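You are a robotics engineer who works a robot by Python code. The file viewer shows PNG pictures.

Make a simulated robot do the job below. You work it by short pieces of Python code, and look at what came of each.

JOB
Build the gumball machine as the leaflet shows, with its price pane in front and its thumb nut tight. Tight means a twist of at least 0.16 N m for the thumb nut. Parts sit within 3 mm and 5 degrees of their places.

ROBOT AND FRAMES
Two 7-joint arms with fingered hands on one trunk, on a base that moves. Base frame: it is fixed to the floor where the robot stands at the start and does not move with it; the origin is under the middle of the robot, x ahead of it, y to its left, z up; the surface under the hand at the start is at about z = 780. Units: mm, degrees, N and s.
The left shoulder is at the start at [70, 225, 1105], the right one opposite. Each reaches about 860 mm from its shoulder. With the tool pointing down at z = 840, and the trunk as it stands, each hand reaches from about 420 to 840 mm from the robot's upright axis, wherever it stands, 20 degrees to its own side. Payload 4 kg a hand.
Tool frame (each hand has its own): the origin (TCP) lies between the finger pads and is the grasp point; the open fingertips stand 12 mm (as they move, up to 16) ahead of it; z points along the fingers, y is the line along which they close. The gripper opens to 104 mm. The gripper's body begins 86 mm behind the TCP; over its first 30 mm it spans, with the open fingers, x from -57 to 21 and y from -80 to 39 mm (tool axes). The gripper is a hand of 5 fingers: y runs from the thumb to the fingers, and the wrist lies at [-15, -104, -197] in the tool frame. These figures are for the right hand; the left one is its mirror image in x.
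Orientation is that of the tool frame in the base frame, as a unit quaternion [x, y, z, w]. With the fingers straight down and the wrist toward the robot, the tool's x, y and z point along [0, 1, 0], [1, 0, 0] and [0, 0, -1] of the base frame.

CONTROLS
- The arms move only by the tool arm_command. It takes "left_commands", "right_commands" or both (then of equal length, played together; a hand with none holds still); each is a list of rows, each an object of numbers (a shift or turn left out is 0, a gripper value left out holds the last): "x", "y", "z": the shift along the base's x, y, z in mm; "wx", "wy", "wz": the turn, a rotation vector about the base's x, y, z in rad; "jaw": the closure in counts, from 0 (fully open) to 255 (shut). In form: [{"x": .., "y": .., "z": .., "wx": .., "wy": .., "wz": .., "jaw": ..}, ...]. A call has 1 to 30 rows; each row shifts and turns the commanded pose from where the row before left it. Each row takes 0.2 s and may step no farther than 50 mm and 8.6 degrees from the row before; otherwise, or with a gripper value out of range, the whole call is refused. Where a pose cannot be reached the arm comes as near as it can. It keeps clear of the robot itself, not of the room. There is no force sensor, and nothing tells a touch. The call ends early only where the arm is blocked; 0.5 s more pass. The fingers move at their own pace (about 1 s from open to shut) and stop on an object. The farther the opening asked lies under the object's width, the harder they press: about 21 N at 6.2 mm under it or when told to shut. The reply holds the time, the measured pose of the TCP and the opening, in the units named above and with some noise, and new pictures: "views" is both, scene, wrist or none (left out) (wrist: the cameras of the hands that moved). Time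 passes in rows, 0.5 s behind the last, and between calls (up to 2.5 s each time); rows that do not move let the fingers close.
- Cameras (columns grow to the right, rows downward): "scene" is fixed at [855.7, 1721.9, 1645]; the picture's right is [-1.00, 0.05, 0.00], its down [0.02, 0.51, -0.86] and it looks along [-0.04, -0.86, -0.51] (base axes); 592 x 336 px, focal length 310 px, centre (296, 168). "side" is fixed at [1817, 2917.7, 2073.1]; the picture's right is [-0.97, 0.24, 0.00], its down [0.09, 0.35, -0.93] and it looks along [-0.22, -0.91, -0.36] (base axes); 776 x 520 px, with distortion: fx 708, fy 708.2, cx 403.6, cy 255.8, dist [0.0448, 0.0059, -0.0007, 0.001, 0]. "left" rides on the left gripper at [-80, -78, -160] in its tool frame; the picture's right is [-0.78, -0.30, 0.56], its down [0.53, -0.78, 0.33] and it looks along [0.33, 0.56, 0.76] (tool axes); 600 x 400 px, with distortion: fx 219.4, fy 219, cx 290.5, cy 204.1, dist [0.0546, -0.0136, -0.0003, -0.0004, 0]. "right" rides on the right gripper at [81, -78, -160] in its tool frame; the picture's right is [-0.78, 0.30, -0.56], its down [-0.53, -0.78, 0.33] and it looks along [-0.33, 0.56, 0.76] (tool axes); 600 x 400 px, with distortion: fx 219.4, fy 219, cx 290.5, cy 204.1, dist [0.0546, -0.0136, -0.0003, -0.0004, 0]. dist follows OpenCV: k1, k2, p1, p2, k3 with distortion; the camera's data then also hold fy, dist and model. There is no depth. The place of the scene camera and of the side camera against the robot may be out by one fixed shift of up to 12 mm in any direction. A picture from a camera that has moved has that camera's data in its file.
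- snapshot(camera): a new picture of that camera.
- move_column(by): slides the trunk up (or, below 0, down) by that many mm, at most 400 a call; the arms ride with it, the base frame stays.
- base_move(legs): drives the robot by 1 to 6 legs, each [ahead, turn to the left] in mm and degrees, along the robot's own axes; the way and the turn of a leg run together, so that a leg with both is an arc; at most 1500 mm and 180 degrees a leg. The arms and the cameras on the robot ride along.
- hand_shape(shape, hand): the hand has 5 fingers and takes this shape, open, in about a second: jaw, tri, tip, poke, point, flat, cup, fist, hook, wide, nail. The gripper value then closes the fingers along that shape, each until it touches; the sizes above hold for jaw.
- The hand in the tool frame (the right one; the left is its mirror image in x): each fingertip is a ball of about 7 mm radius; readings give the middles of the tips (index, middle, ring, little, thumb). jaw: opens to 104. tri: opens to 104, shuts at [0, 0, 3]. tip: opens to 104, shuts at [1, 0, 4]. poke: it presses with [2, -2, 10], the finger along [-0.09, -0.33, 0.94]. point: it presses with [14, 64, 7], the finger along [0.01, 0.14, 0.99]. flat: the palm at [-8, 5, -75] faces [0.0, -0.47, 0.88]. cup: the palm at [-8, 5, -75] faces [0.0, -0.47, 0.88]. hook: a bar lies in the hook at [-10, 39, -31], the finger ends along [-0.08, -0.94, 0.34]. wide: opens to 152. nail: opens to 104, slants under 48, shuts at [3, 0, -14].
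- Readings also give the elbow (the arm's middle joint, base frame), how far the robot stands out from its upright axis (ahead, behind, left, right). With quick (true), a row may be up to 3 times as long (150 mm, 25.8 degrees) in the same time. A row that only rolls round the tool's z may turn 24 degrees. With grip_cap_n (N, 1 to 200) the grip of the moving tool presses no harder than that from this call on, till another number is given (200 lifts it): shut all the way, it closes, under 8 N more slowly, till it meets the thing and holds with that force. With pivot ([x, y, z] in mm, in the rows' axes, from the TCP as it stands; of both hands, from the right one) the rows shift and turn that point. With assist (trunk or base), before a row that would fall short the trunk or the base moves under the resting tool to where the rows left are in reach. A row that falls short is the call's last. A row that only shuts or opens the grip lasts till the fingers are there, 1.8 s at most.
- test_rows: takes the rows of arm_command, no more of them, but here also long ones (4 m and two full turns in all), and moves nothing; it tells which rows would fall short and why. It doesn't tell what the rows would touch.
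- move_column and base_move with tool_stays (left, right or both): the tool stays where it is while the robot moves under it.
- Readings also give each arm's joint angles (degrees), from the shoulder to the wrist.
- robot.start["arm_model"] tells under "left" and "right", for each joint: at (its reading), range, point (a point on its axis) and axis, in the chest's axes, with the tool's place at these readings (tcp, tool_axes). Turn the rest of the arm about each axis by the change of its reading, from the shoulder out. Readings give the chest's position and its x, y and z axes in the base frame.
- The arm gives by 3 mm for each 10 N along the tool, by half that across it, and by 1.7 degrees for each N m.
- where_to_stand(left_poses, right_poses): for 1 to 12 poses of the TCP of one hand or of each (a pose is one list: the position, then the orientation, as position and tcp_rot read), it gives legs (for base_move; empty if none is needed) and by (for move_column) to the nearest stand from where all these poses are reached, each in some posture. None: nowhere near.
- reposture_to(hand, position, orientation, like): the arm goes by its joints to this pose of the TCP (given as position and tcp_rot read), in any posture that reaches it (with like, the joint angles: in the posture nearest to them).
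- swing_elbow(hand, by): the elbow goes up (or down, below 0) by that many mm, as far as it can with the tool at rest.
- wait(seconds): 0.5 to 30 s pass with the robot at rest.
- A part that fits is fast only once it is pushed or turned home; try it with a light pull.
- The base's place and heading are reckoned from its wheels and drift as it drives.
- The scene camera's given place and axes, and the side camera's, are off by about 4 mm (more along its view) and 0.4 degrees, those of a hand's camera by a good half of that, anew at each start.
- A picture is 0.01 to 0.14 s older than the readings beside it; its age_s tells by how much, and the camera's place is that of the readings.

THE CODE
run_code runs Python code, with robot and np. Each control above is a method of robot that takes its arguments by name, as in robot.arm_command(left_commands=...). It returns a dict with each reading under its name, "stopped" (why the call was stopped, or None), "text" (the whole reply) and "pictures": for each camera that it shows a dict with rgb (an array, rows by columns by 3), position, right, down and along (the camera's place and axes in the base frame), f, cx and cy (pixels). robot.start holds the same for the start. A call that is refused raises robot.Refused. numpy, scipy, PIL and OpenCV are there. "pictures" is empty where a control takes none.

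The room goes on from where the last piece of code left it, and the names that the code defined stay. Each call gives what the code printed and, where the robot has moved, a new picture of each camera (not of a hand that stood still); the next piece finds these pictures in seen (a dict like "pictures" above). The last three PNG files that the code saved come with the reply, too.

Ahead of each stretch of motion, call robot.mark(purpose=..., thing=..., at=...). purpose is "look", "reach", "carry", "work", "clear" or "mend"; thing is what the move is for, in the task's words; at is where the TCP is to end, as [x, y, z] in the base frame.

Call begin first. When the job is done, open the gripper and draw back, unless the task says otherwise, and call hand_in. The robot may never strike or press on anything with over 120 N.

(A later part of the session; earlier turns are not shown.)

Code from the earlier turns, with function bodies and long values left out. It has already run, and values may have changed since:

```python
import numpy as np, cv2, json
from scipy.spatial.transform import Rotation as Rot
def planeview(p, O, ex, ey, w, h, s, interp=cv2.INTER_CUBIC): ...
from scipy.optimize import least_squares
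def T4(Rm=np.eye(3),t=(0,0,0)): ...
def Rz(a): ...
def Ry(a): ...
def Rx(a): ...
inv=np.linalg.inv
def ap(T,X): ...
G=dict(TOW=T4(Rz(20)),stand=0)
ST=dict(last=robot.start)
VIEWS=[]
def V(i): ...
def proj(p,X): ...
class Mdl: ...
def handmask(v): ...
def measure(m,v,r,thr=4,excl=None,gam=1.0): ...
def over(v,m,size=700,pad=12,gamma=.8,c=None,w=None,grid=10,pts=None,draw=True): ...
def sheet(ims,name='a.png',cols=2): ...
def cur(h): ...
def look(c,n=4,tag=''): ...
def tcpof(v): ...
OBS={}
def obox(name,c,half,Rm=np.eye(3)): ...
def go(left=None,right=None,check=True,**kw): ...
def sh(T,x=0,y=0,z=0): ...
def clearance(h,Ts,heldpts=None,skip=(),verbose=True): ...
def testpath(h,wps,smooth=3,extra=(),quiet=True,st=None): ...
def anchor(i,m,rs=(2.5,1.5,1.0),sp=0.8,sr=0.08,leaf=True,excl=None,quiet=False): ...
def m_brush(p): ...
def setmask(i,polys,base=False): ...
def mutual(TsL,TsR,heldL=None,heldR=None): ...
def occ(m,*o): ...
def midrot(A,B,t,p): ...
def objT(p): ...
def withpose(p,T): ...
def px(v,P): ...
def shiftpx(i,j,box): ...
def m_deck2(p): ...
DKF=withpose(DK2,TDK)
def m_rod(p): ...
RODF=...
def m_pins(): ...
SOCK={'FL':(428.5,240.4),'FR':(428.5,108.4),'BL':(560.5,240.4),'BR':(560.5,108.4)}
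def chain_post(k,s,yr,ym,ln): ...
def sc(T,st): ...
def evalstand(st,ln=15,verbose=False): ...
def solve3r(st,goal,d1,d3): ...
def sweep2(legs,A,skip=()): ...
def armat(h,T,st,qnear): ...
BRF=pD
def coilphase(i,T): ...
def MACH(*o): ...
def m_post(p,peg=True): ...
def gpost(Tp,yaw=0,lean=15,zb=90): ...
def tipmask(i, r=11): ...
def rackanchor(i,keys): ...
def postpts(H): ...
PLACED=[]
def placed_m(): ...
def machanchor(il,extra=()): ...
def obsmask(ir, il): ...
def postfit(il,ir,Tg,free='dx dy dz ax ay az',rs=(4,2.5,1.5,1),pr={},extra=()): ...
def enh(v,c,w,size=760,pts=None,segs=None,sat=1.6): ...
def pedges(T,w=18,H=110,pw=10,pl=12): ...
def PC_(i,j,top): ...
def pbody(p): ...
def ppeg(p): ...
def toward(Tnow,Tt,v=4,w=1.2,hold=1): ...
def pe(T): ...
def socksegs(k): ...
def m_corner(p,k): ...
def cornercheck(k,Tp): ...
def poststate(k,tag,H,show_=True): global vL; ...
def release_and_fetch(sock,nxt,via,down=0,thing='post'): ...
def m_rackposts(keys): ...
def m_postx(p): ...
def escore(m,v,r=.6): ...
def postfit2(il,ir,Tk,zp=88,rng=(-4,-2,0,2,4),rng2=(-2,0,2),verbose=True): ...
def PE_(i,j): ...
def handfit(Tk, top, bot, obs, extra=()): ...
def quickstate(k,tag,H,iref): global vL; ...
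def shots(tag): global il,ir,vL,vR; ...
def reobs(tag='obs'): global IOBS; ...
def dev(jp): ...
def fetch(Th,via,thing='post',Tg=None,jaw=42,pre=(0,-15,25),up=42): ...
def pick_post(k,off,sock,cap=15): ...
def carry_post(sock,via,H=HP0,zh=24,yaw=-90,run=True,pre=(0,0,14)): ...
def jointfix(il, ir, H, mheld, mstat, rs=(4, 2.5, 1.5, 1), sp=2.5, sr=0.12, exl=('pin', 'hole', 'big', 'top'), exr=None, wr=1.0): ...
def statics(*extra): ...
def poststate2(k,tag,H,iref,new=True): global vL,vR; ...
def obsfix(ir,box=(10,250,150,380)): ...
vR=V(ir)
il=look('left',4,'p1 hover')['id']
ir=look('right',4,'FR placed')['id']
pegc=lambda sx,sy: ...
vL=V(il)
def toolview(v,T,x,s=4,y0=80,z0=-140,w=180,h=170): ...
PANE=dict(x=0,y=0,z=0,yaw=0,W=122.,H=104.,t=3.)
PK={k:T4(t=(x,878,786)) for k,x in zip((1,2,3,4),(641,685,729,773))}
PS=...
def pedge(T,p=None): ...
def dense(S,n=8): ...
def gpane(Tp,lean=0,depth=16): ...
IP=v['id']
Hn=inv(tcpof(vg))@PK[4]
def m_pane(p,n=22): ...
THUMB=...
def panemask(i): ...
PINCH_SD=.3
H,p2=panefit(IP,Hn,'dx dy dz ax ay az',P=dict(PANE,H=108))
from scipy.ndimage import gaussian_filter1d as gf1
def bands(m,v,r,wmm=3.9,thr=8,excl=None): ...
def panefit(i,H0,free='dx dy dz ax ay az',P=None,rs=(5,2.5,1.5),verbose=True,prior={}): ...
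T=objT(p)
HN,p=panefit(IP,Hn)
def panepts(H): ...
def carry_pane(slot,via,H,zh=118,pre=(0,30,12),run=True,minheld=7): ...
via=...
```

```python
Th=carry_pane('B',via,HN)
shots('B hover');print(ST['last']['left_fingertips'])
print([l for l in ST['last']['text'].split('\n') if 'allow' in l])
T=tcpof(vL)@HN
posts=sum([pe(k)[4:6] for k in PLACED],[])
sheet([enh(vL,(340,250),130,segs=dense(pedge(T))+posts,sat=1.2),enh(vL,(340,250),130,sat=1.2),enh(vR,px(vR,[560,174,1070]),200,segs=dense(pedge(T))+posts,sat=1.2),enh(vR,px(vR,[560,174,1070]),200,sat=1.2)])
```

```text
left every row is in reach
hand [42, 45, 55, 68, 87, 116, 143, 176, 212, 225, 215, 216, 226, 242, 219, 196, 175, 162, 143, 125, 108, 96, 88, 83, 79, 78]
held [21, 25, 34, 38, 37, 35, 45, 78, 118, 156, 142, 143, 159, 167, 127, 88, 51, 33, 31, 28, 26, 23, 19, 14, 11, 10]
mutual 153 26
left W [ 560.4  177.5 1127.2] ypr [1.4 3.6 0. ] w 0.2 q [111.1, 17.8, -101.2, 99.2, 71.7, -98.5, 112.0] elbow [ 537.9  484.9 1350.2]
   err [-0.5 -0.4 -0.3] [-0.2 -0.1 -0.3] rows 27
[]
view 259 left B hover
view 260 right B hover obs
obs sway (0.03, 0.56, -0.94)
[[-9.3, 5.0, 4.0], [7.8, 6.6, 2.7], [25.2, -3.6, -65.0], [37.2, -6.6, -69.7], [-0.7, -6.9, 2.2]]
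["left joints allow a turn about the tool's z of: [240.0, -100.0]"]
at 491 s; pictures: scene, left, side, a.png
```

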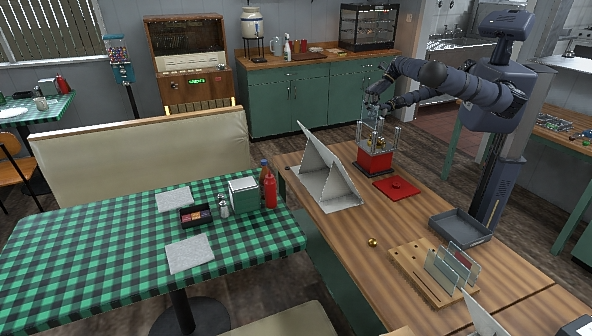

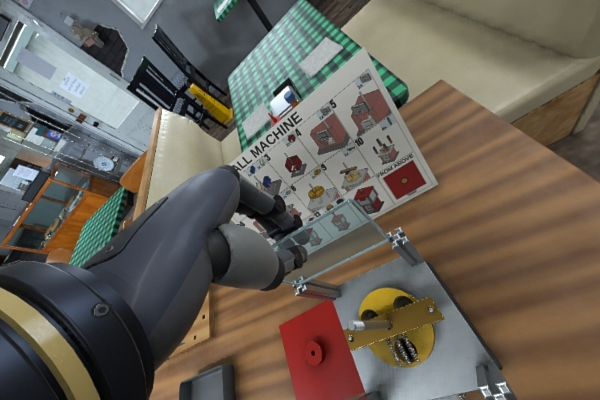

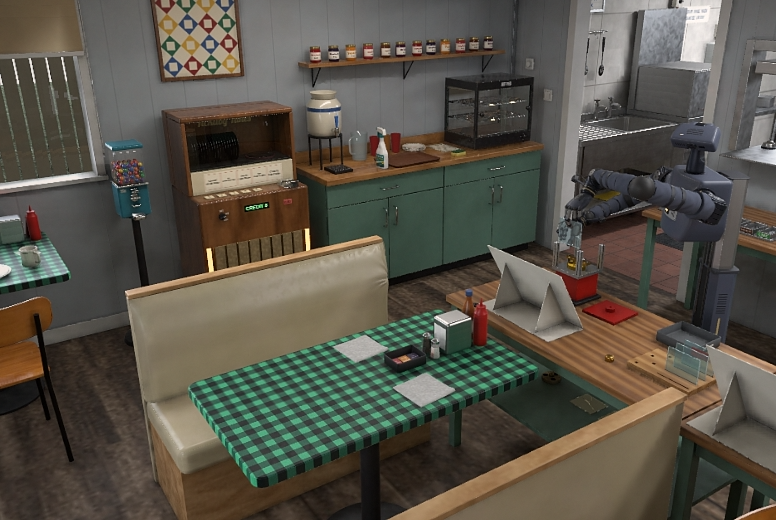

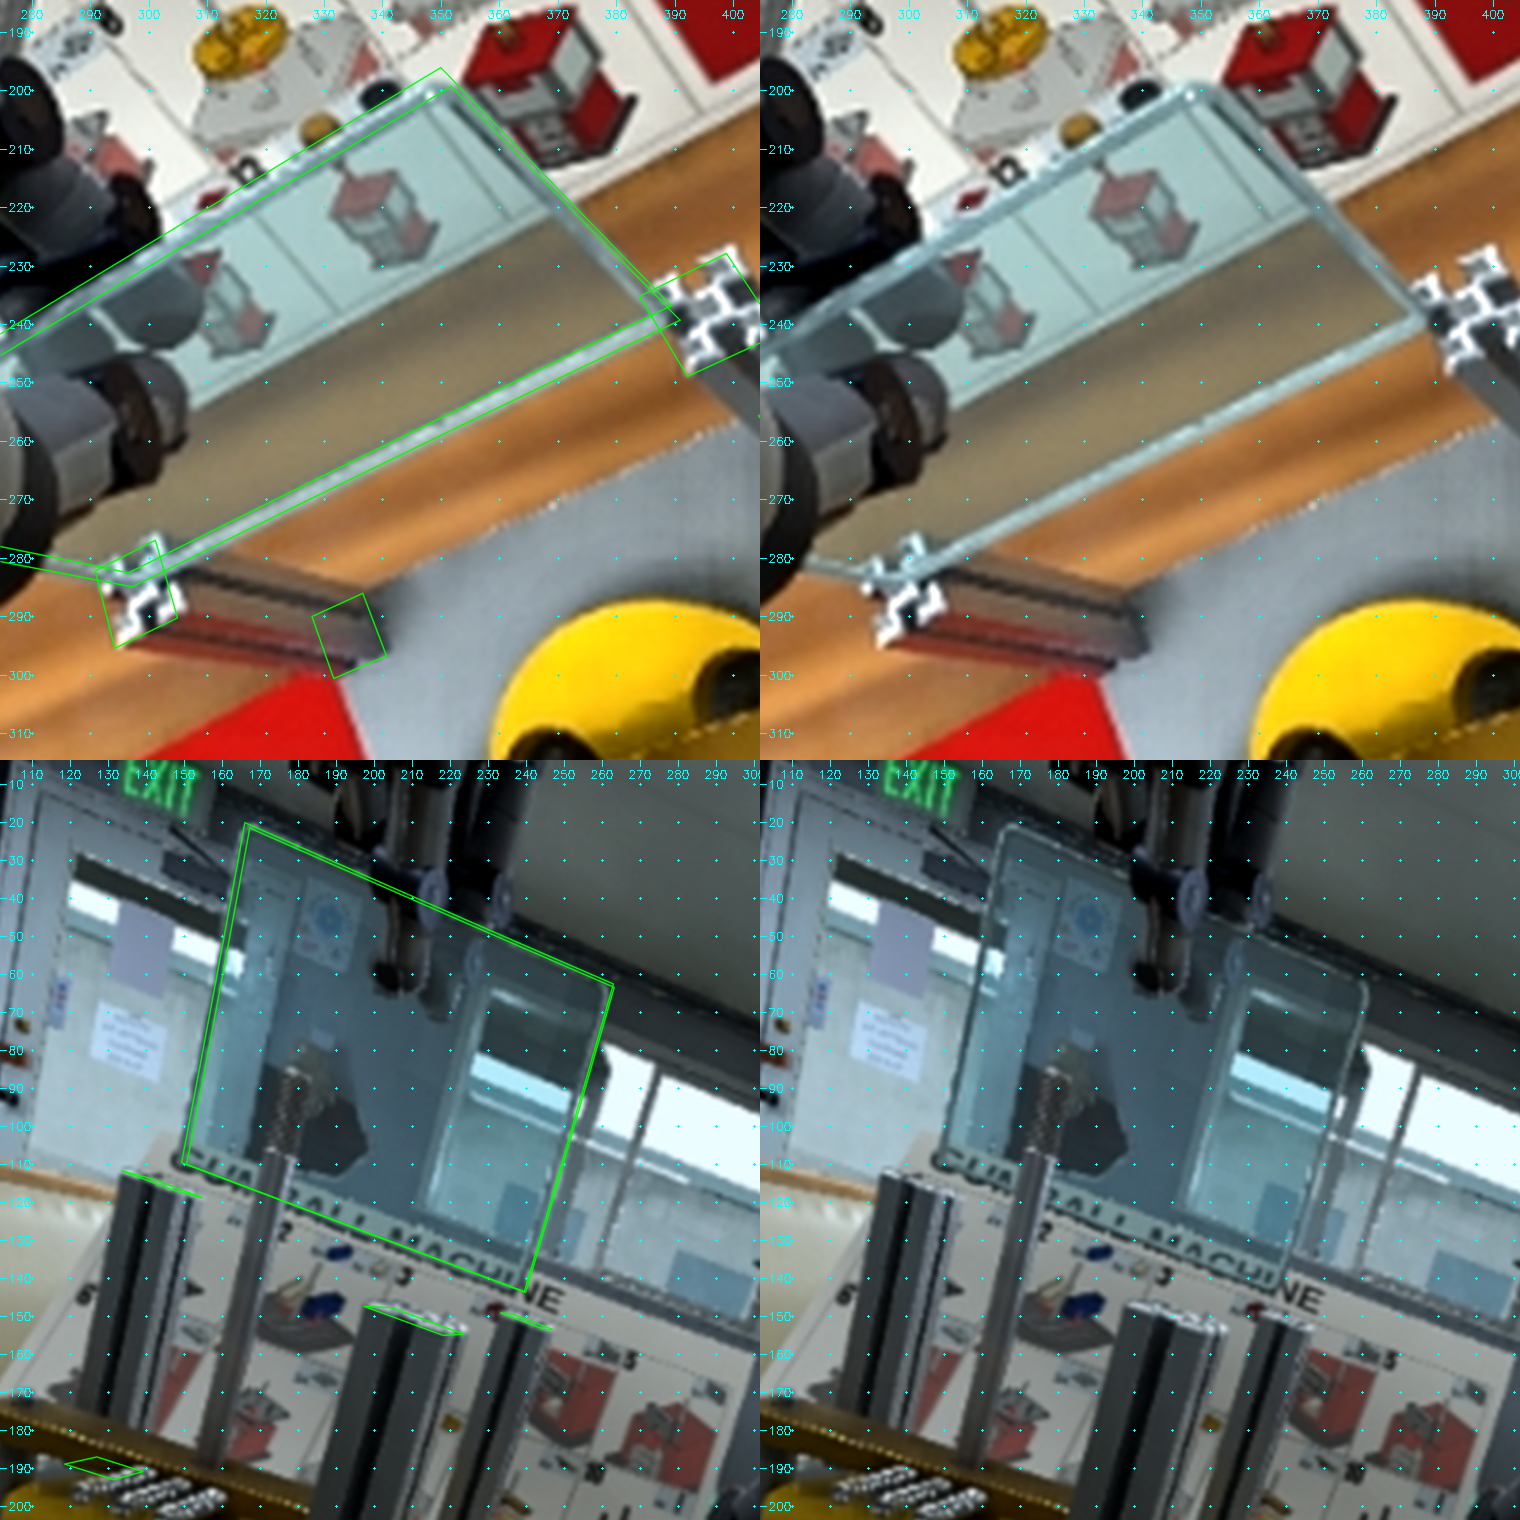

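```python
ENDS={'B':('BR','BL'),'F':('FR','FL'),'L':('BL','FL'),'R':('BR','FR')}
def topview(v,k,z=1029,half=16,s=16,T=None,mk=None):
    c=np.array(SOCK[k],float);im=planeview(v,[c[0]+half,c[1]+half,z],[0,-1,0],[-1,0,0],2*half,2*half,s).astype(float)
    lo,hi=np.percentile(im,[1,99.5]);im=np.clip((im-lo)/(hi-lo)*255,0,255).astype(np.uint8).copy()
    f=lambda P:(int(round((c[1]+half-P[1])*s*16)),int(round((c[0]+half-P[0])*s*16)))
    d=np.zeros(2) if mk is None else np.array(mk[:2]);R2=Rz(0 if mk is None else mk[2])[:2,:2]
    a,g,b=8.5,2.4,3.0
    pl=[(a,a),(a,g),(b,g),(b,-g),(a,-g),(a,-a),(g,-a),(g,-b),(-g,-b),(-g,-a),(-a,-a),(-a,-g),(-b,-g),(-b,g),(-a,g),(-a,a),(-g,a),(-g,b),(g,b),(g,a)]
    cv2.polylines(im,[np.array([f(c+d+R2@q) for q in np.array(pl)],np.int32)],True,(0,255,0),1,cv2.LINE_AA,4)
    if T is not None:
        q=ap(T,np.array([[1.5,-61.5,0],[1.5,61.5,0],[-1.5,61.5,0],[-1.5,-61.5,0]]));cv2.polylines(im,[np.array([f(P) for P in q],np.int32)],True,(255,0,255),1,cv2.LINE_AA,4)
    cv2.putText(im,k+' (up=+X, left=+Y)',(5,18),0,.5,(255,255,0),1);return im
def topfit(v,k,z=1029):
    c=np.array(SOCK[k],float);s=4;half=13;im=planeview(v,[c[0]+half,c[1]+half,z],[0,-1,0],[-1,0,0],2*half,2*half,s).astype(float).min(2)
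    im=np.minimum(im,np.percentile(im,85));yy,xx=np.mgrid[:2*half*s,:2*half*s];X=half-yy/s;Y=half-xx/s;sg=lambda t:1/(1+np.exp(-t/.45))
    def sc(x):
        co,si=np.cos(np.radians(x[2])),np.sin(np.radians(x[2]));a=np.abs((X-x[0])*co+(Y-x[1])*si);b=np.abs(-(X-x[0])*si+(Y-x[1])*co)
        t=sg(8.5-a)*sg(8.5-b)*(1-sg(a-3)*sg(2.4-b))*(1-sg(b-3)*sg(2.4-a));w=sg(10.5-a)*sg(10.5-b)
        mt=(t*w).sum()/w.sum();mi=(im*w).sum()/w.sum();return -(w*(t-mt)*(im-mi)).sum()/np.sqrt((w*(t-mt)**2).sum()*(w*(im-mi)**2).sum())
    from scipy.optimize import minimize
    x0=min(((sc([a,b,0]),a,b) for a in np.arange(-3,3.1,1) for b in np.arange(-3,3.1,1)));r=minimize(sc,[x0[1],x0[2],0.],method='Nelder-Mead',options=dict(initial_simplex=np.array([x0[1],x0[2],0])+np.r_[[[0,0,0]],np.diag([.5,.5,2])],xatol=.02))
    return np.r_[r.x,-r.fun]
def paneanchor(i):
    panemask(i);oc=[*MACH(),*placed_m()]
    anchor(i,[occ(m_deck2(DKF),m_rod(RODF),*oc),occ(m_brush(BRF),m_rod(RODF),*placed_m()),occ(m_rod(dict(RODF,z0=962)),m_brush(BRF))],rs=(3,2,1.2,1),sp=2,sr=.1,leaf=True,excl=['pin','hole','big','top','post'])
    print('true-read',tcpof(V(i))[:3,3]-cur('left')[:3,3])
paneanchor(il);vL=V(il)
H,p=panefit(il,HN,rs=(2.5,1.5));T=objT(p);print(Rot.from_matrix(T[:3,:3]).as_euler('ZYX',degrees=True),T[:3,3]);print((inv(HN)@H)[:3,3])
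tf={k:topfit(vL,k) for k in('BR','BL')};print(tf)
print('ends',ap(T,[0,-61.5,0]),ap(T,[0,61.5,0]))
sheet([topview(vL,k,T=T,mk=tf[k],s=22) for k in('BL','BR')]+[over(vL,m_pane(p),gamma=1),over(V(ir),m_pane(p),gamma=.7)])
```

```text
anchor 259 n [14, 71, 47] 317 shift W [-0.91, 1.32, -0.01] rot [0.04, 0.07, 0.14] med 0.02
true-read [-0.8  1.1 -0.1]
dx=-2.00(0.19) dy=-0.38(0.29) dz=2.72(0.55) ax=-0.03(0.36) ay=1.42(0.12) az=0.30(0.16) n [ 2 22 11  4] med 0.04 pinch in pane [-0.   3.8 82.8] bw [np.float64(4.0), np.float64(3.0), np.float64(3.2), np.float64(4.3)]
[-0.1  1.4 -0.2] [ 557.1  174.5 1041.4]
[-2.  -0.4  2.7]
{'BR': array([ 0. , -0.6, -2.1,  0.8]), 'BL': array([-0.4, -0.8,  0.2,  0.7])}
ends [ 557.   113.  1041.6] [ 557.3  236.  1041.1]
at 491 s; pictures: a.png
```

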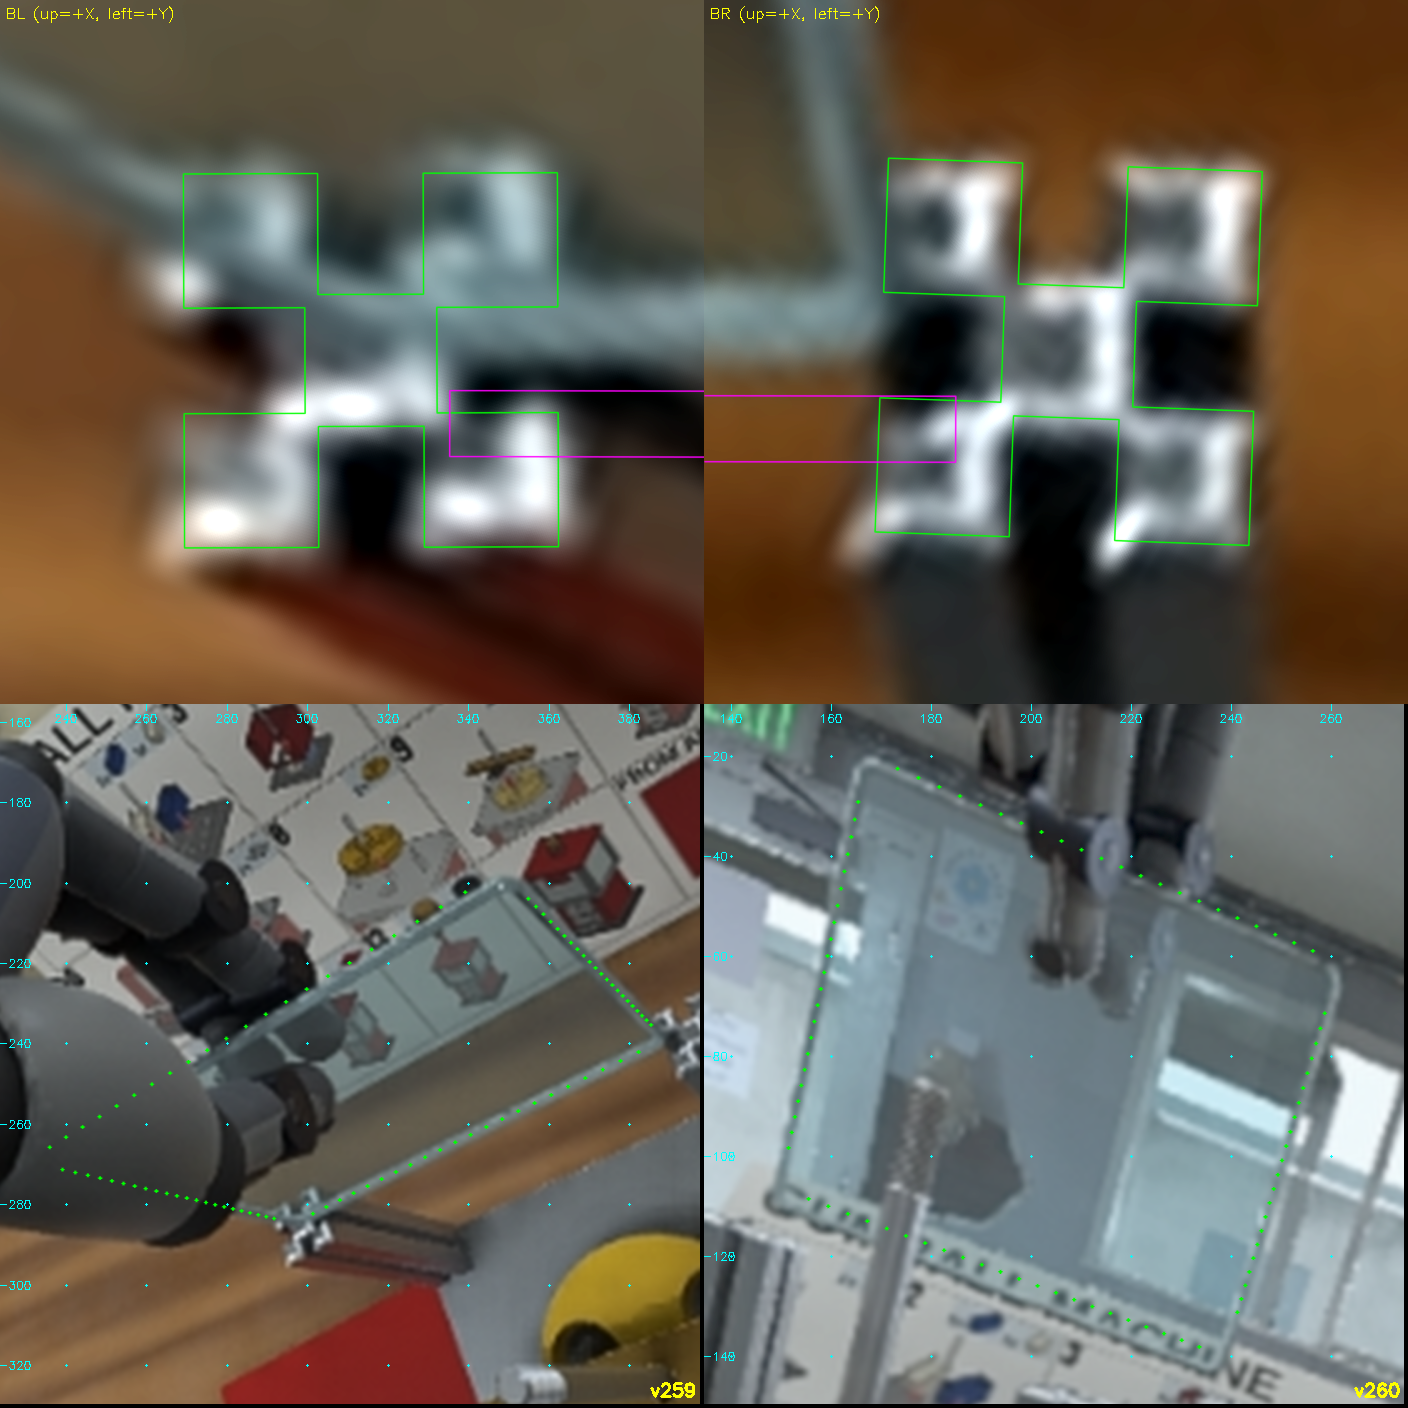

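```python
T=tcpof(vL)@HN
def pmid(T,p=None):
    p=p or PANE;e=p['e'];b=p['W']/2-e;return dense([ap(T,np.array([[0,-b,e],[0,b,e],[0,b,p['H']-e],[0,-b,p['H']-e],[0,-b,e]]))])
vR=V(ir)
print('in-hand',shiftpx(IP,il,(352,240,378,256)),shiftpx(IP,il,(374,224,386,238)),shiftpx(IP,il,(274,228,300,250)))
sheet([enh(vR,(152,108),40),enh(vR,(240,140),40),enh(vR,(172,28),40),enh(vR,(255,68),40)])
sheet([enh(vR,(152,108),40,segs=pmid(T)),enh(vR,(240,140),40,segs=pmid(T)),enh(vR,(172,28),40,segs=pmid(T)),enh(vR,(255,68),40,segs=pmid(T))],'b.png')
```

```text
in-hand [0.57, -2.56, 2.31] [0.53, -3.81, -4.31] [0.21, 0.0, -0.25]
at 491 s; pictures: a.png, b.png
```

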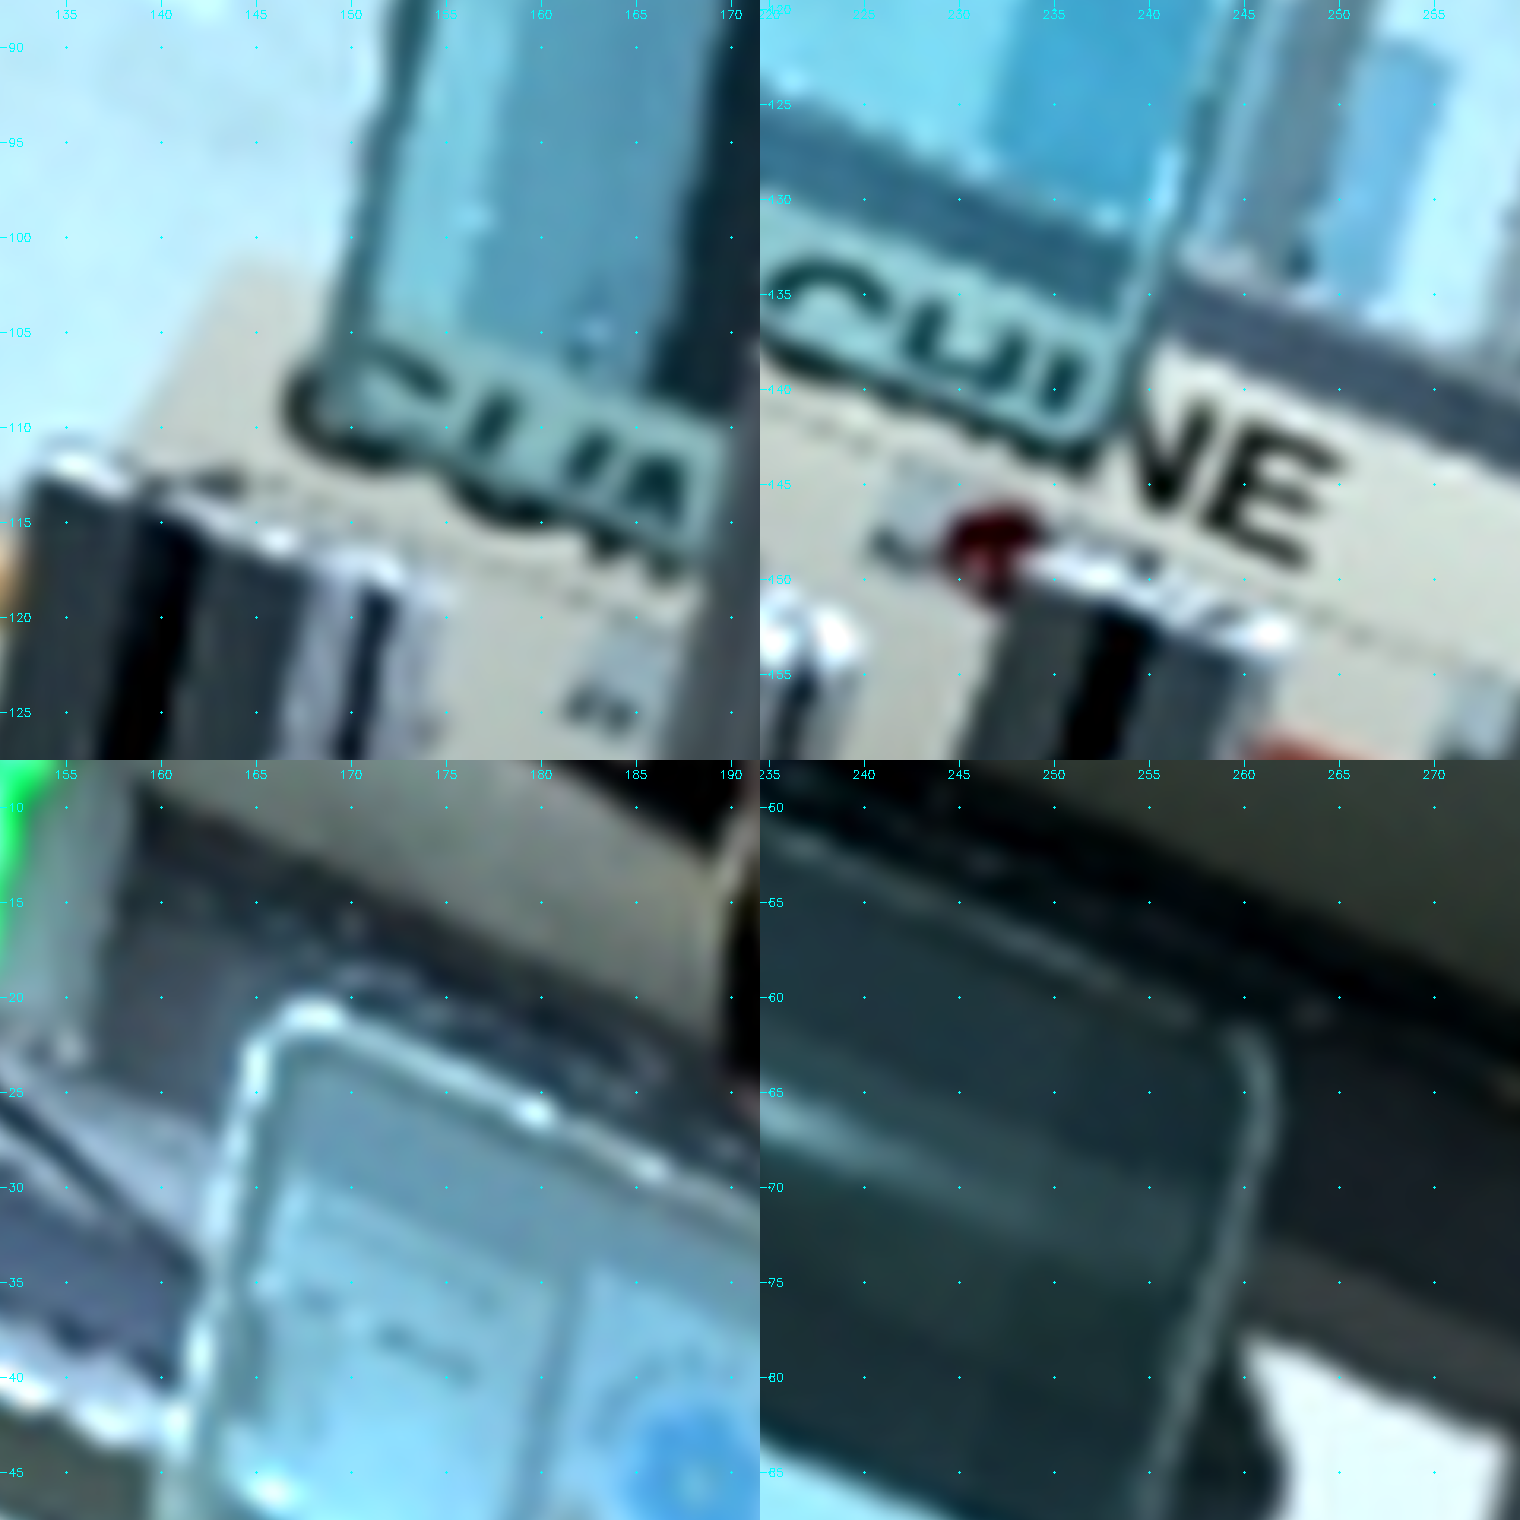

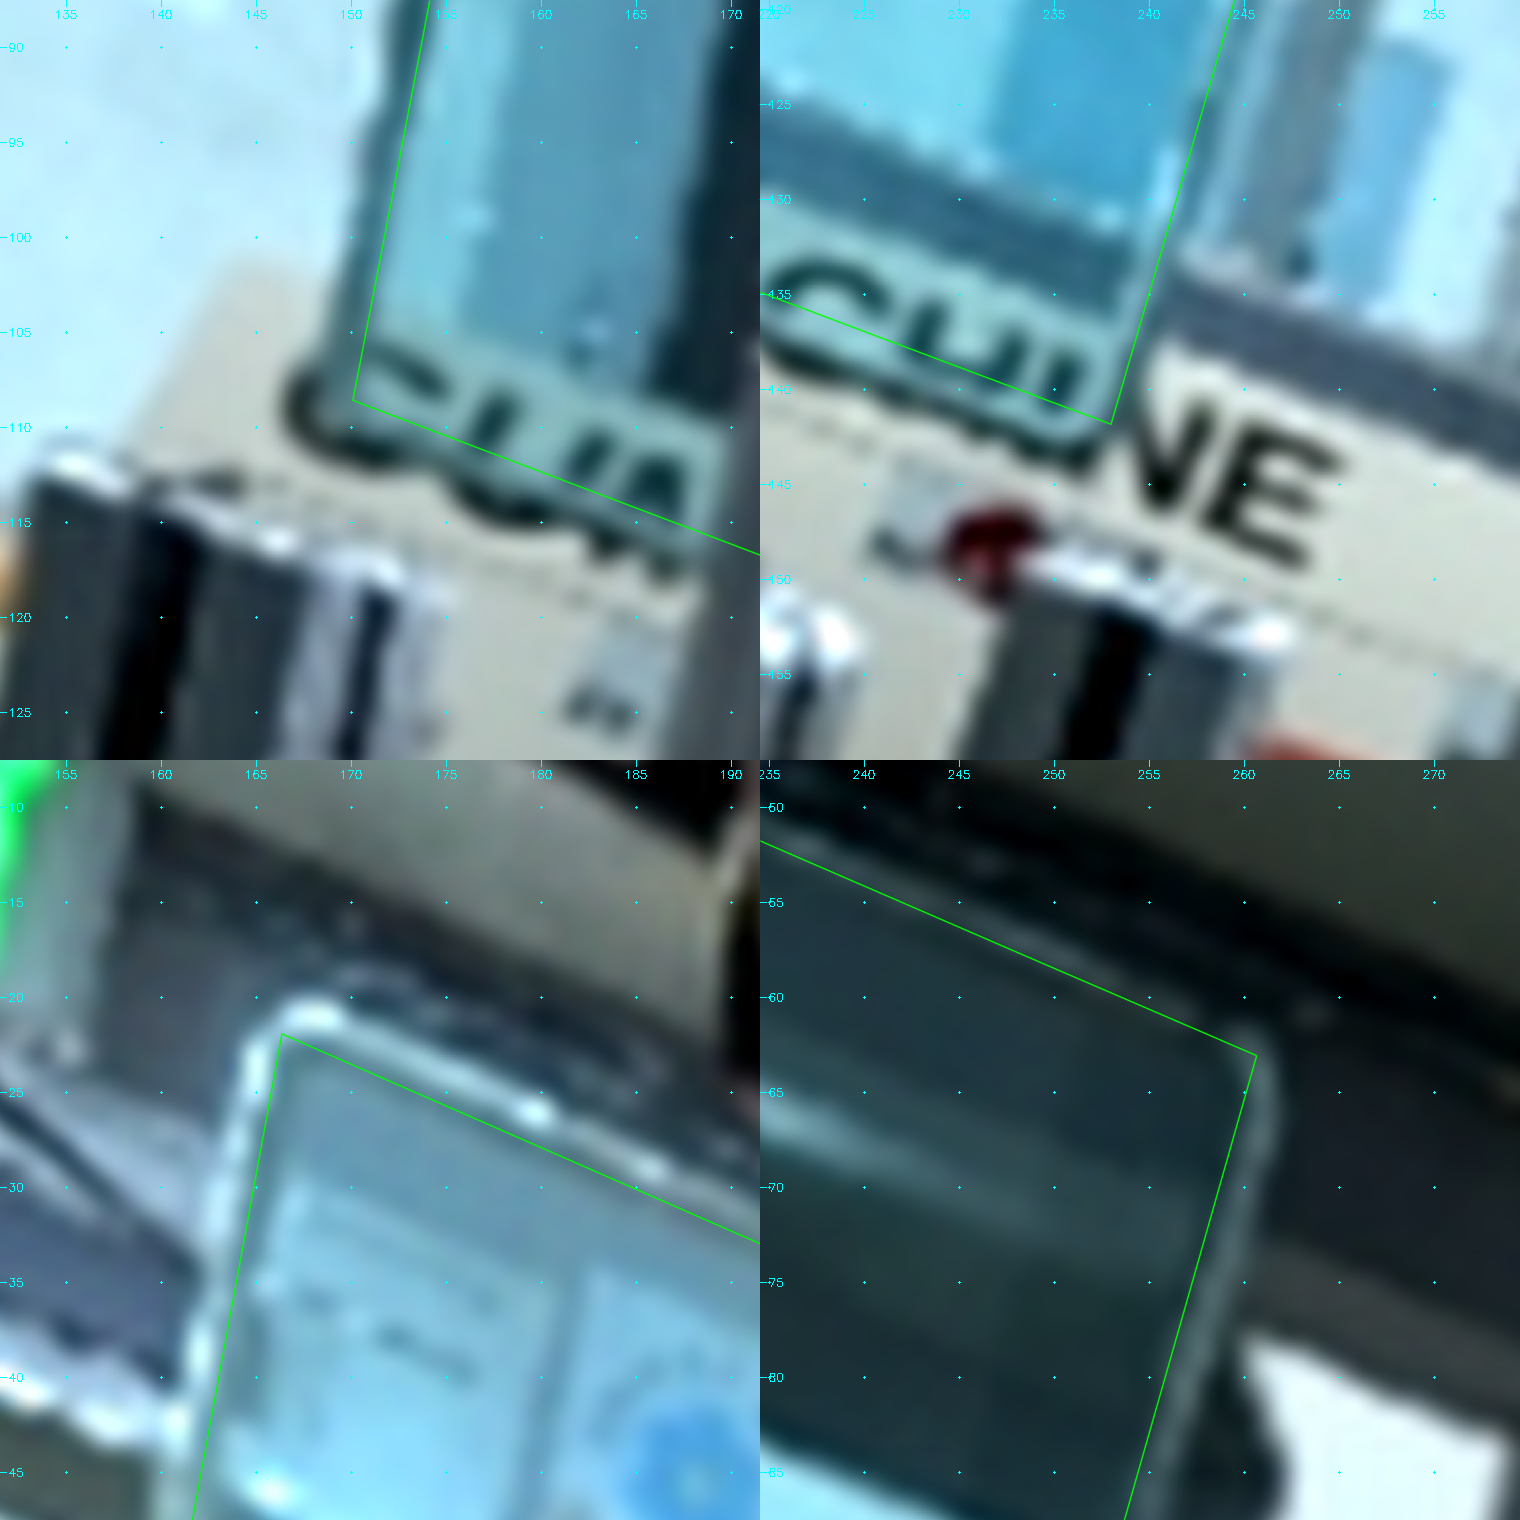

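```python
PANE.update(H=108.,W=123.6)
HN,p=panefit(IP,HN)
def paneupd(i,H,rs=(2.5,1.5,1.2)):
    # small in-hand change about the pinch, from the lower edge and the lower half of the near edge
    panemask(i);v=V(i);Tt=tcpof(v);zc=ap(inv(H),[0,0,3.])[2];C=T4(t=(0,0,zc));x=np.zeros(3)
    Hx=lambda x:H@C@T4(Rz(x[0])@Ry(x[1])@Rx(x[2]))@inv(C);mk=lambda x:m_pane(withpose(PANE,Tt@Hx(x)))
    for r in rs:
        m=mk(x);idx,q,n,w=bands(m,v,r,excl=['ptop']);k=ap(inv(Tt@Hx(x)),m.pts(v['position'])[idx])[:,2]<50;idx,q,n,w=idx[k],q[k],n[k],w[k]
        so=least_squares(lambda x:np.r_[((proj(v,mk(x).pts(v['position'])[idx])-q)*n).sum(1)*w/.25,x/1.5],x,loss='soft_l1');x=so.x
    print('in-hand turn (yaw,tilt,roll)',x.round(2),'n',np.bincount(m.eid[idx]),'med',np.median(np.abs(so.fun*.25)).round(2));return Hx(x)
def slotpose(slot,tf,z):
    a,b=ENDS[slot];A=np.array(SOCK[a])+tf[a][:2];B=np.array(SOCK[b])+tf[b][:2];d=B-A
    if d@PS[slot][:2,1]<0:d=-d
    return T4(Rz(np.degrees(np.arctan2(-d[0],d[1]))),(*(A+B)/2,z))
def panereport(slot,T,tf):
    S=slotpose(slot,tf,1029);D=inv(S)@T
    print('near end',ap(D,[0,-60,0]),'far end',ap(D,[0,60,0]),'top',ap(D,[0,0,108]),'ypr',Rot.from_matrix(D[:3,:3]).as_euler('ZYX',degrees=True));return S
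H=paneupd(il,HN);T=tcpof(V(il))@H;S=panereport('B',T,tf)
sheet([topview(vL,k,T=T,mk=tf[k],s=22) for k in('BL','BR')]+[over(V(il),m_pane(withpose(PANE,T)),gamma=1),over(V(ir),m_pane(withpose(PANE,T)),gamma=.7)])
```

```text
dx=0.31(0.15) dy=0.35(0.16) dz=-1.03(0.51) ax=0.02(0.13) ay=-0.19(0.08) az=-0.02(0.11) n [ 7 22 20  4] med 0.05 pinch in pane [-0.1  3.1 86.5] bw [np.float64(2.8), np.float64(3.2), np.float64(3.0), np.float64(3.3)]
in-hand turn (yaw,tilt,roll) [ 0.4  0.7 -0.2] n [ 0 21  9  4] med 0.07
near end [ -2.1 -58.7   9. ] far end [-1.7 61.3  8.3] top [ -0.9   1.9 116.6] ypr [-0.2  0.5 -0.3]
at 491 s; pictures: a.png
```

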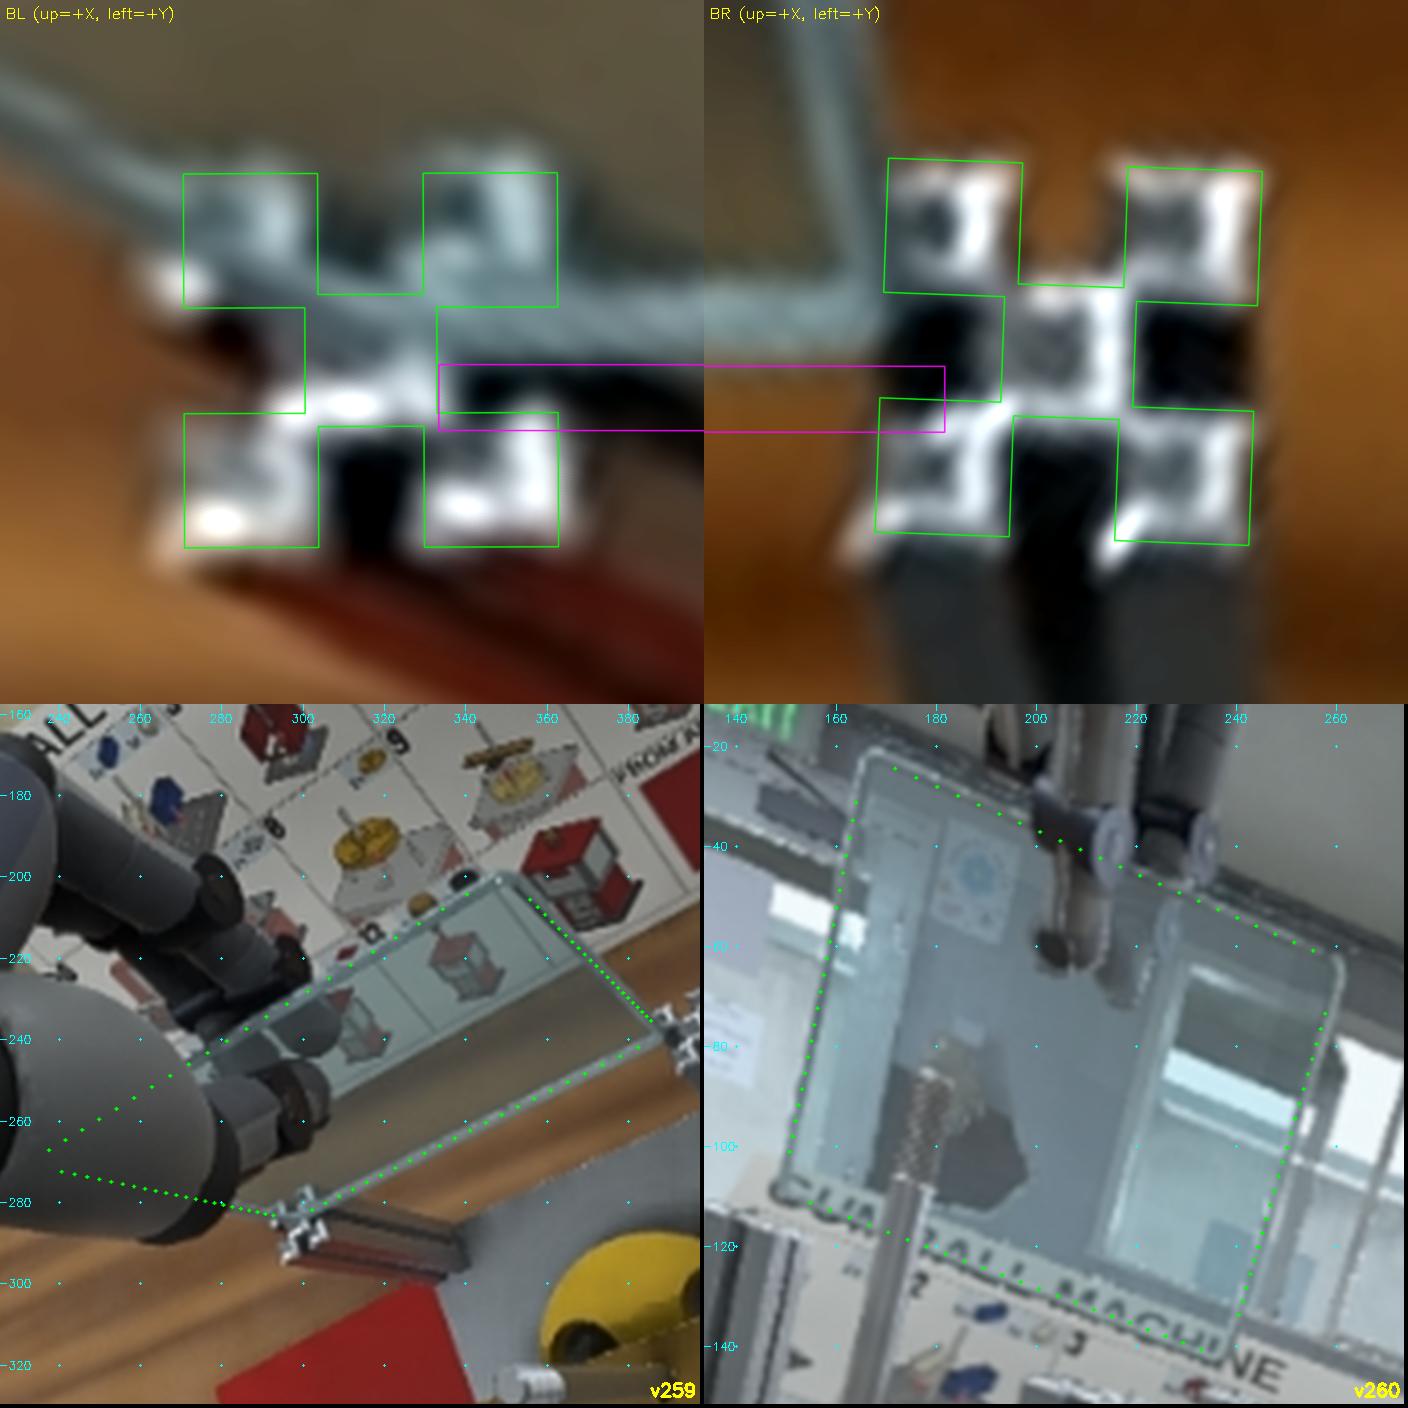

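```python
tf['BL']=np.array([-.1,-.5,0,0]);HN=H
toward(T,slotpose('B',tf,1031.5),v=4,w=1,hold=2)
def panestate(slot,tag,H,tf,refit=()):
    shots(tag);paneanchor(il);v=V(il);H=paneupd(il,H);T=tcpof(v)@H;now={k:topfit(v,k) for k in ENDS[slot]};print(now)
    for k in refit: tf[k]=now[k]
    panereport(slot,T,tf);w=V(ir);a,b=ENDS[slot]
    sheet([topview(v,k,T=T,mk=tf[k],s=22) for k in(b,a)]+[enh(w,px(w,[*SOCK[k],1029]),50,size=704,segs=pmid(T)) for k in(b,a)]);return H,T
H,T=panestate('B','B low',HN,tf)
```

```text
left W [ 560.9  175.9 1121.9] ypr [1.8 3.7 0.6] w 0.2 q [110.5, 17.2, -101.7, 98.7, 71.4, -98.8, 112.3] elbow [ 534.1  481.9 1345.7]
   err [-0.7  0.1  0.8] [0.2 0.4 0.4] rows 6
view 261 left B low
view 262 right B low obs
obs sway (0.03, 0.62, -0.94)
anchor 261 n [14, 73, 50] 316 shift W [-0.0, 2.57, -0.15] rot [0.1, 0.13, 0.04] med 0.02
true-read [ 0.2  2.1 -0.3]
in-hand turn (yaw,tilt,roll) [ 1.1 -0.3  0.7] n [ 0 22  9  3] med 0.05
{'BR': array([ 0.1, -0.5, -2.2,  0.8]), 'BL': array([-0.2, -0.7,  1.3,  0.6])}
near end [  1.8 -57.8   2.3] far end [-1.4 62.1  3.8] top [  0.3   0.8 111. ] ypr [1.5 0.1 0.7]
at 492 s; pictures: scene, left, side, a.png
```

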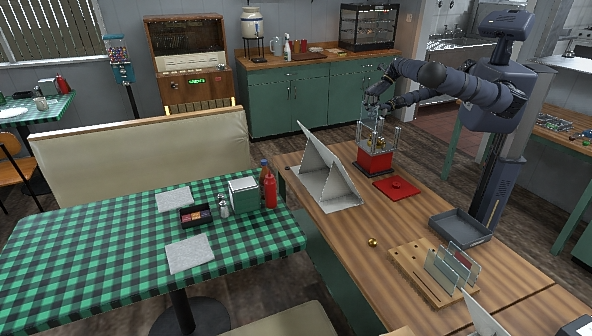

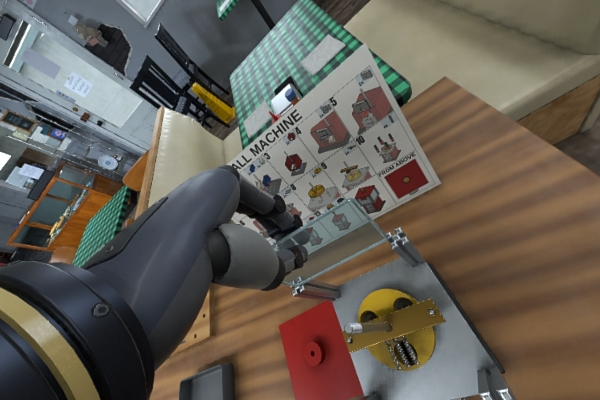

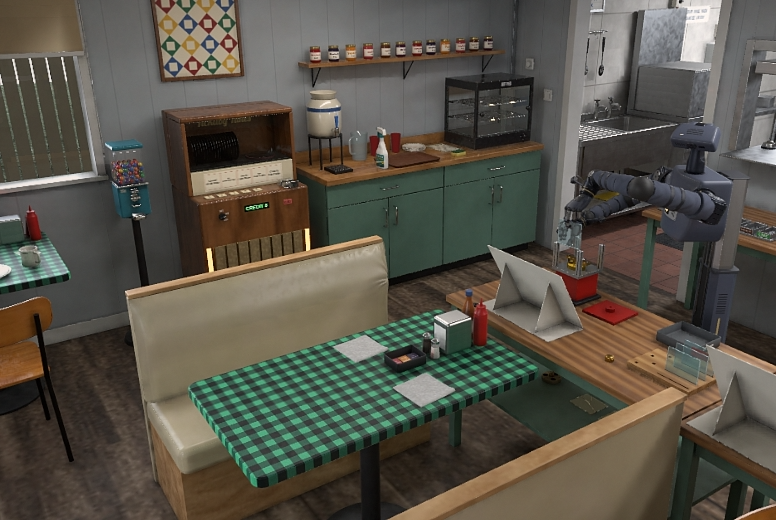

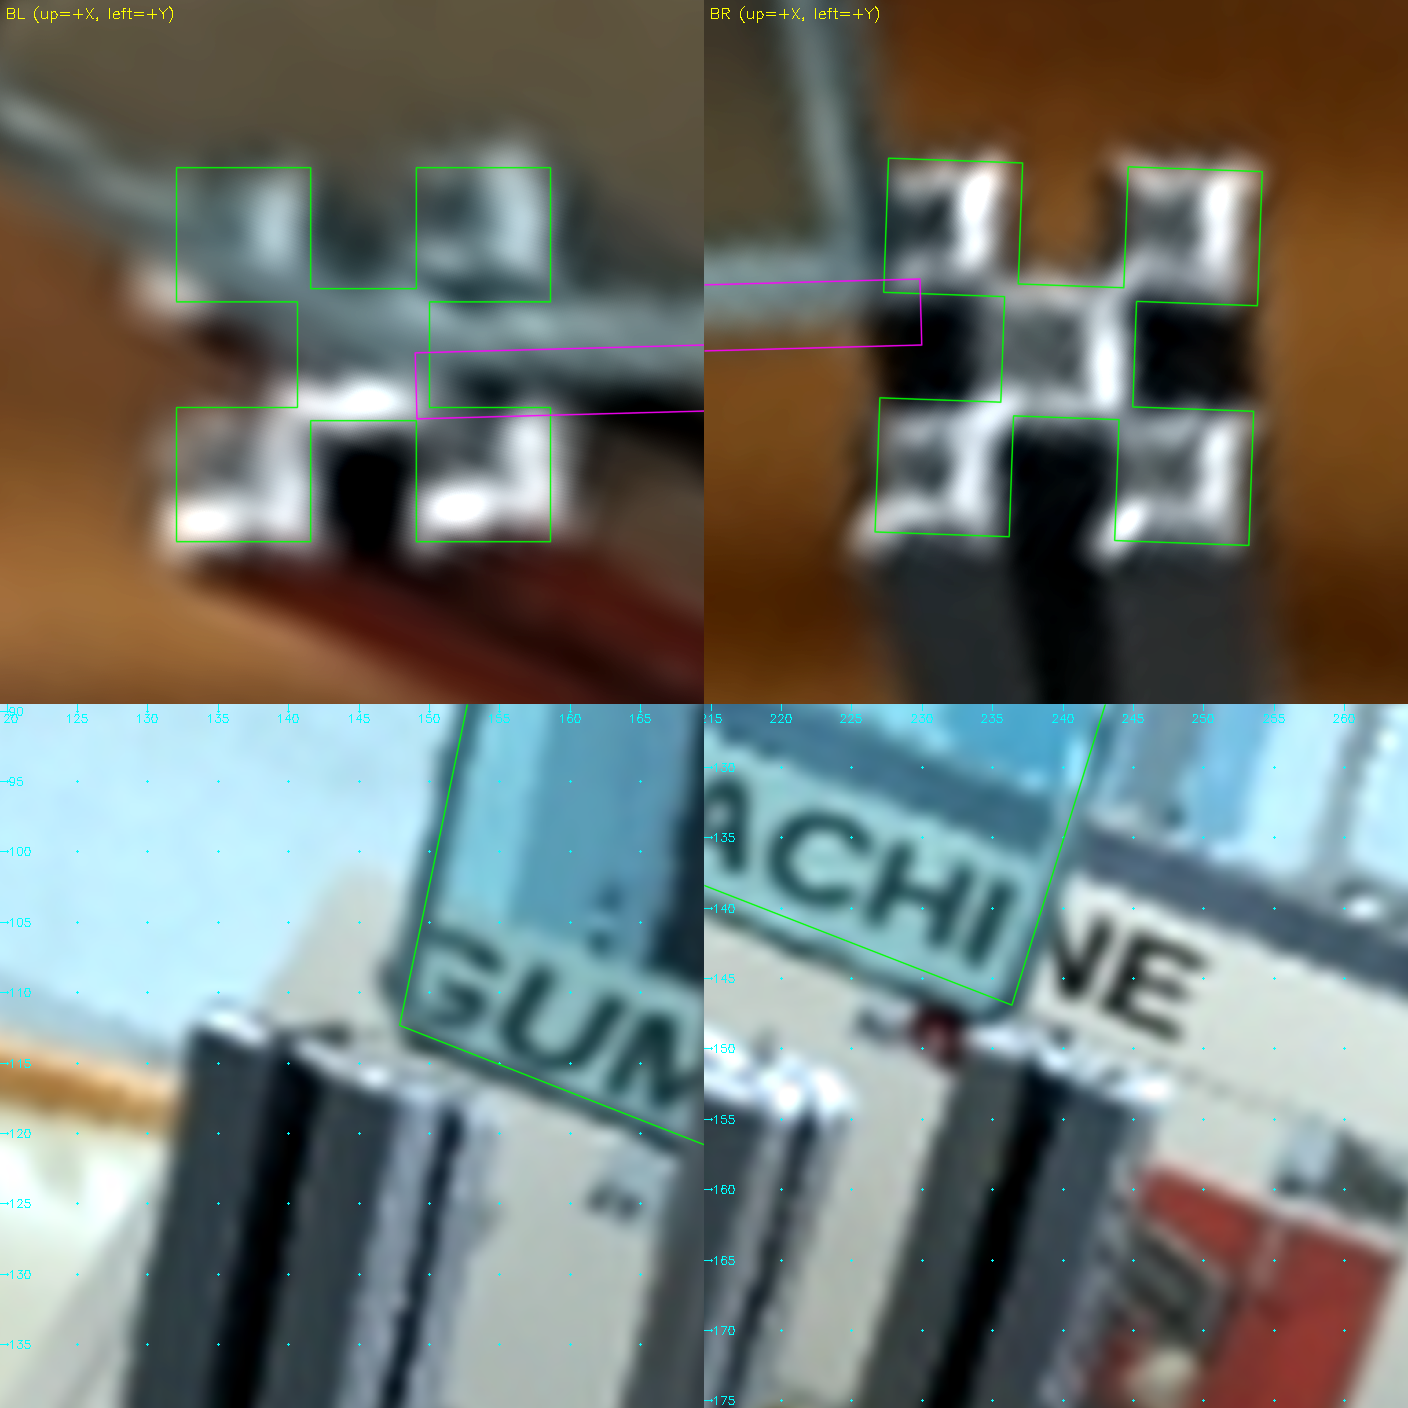

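```python
for i in(257,258,259,261): print(i,VIEWS[i]['tips'])
v2=look('left',4,'B low2');panemask(v2['id'])
H2_=paneupd(v2['id'],H)
print(shiftpx(259,261,(274,228,308,268)),shiftpx(258,259,(274,228,308,268)))
sheet([enh(V(i),(340,245),120,sat=1.2) for i in(259,261)]+[enh(V(i),(290,240),60,sat=1.2) for i in(259,261)])
```

```text
257 [[ -8.5   5.4   4.3]
 [  9.3   5.7   3. ]
 [ 24.3  -7.3 -56.9]
 [ 36.2  -7.7 -63.5]
 [ -0.7  -6.9   2.2]]
258 [[ -9.3   5.    4. ]
 [  7.8   6.6   2.7]
 [ 24.7  -5.5 -65.4]
 [ 37.2  -6.6 -69.7]
 [ -0.7  -6.9   2.2]]
259 [[ -9.3   5.    4. ]
 [  7.8   6.6   2.7]
 [ 25.2  -3.6 -65. ]
 [ 37.2  -6.6 -69.7]
 [ -0.7  -6.9   2.2]]
261 [[ -8.3   5.6   3.8]
 [  7.8   6.6   2.7]
 [ 25.2  -3.6 -65. ]
 [ 37.2  -6.6 -69.7]
 [ -0.7  -7.1   1.6]]
view 263 left B low2
in-hand turn (yaw,tilt,roll) [0.1 0.  0. ] n [ 0 21  9  3] med 0.03
[0.04, 0.25, -0.19] [0.2, -0.12, -0.19]
at 492 s; pictures: a.png
```

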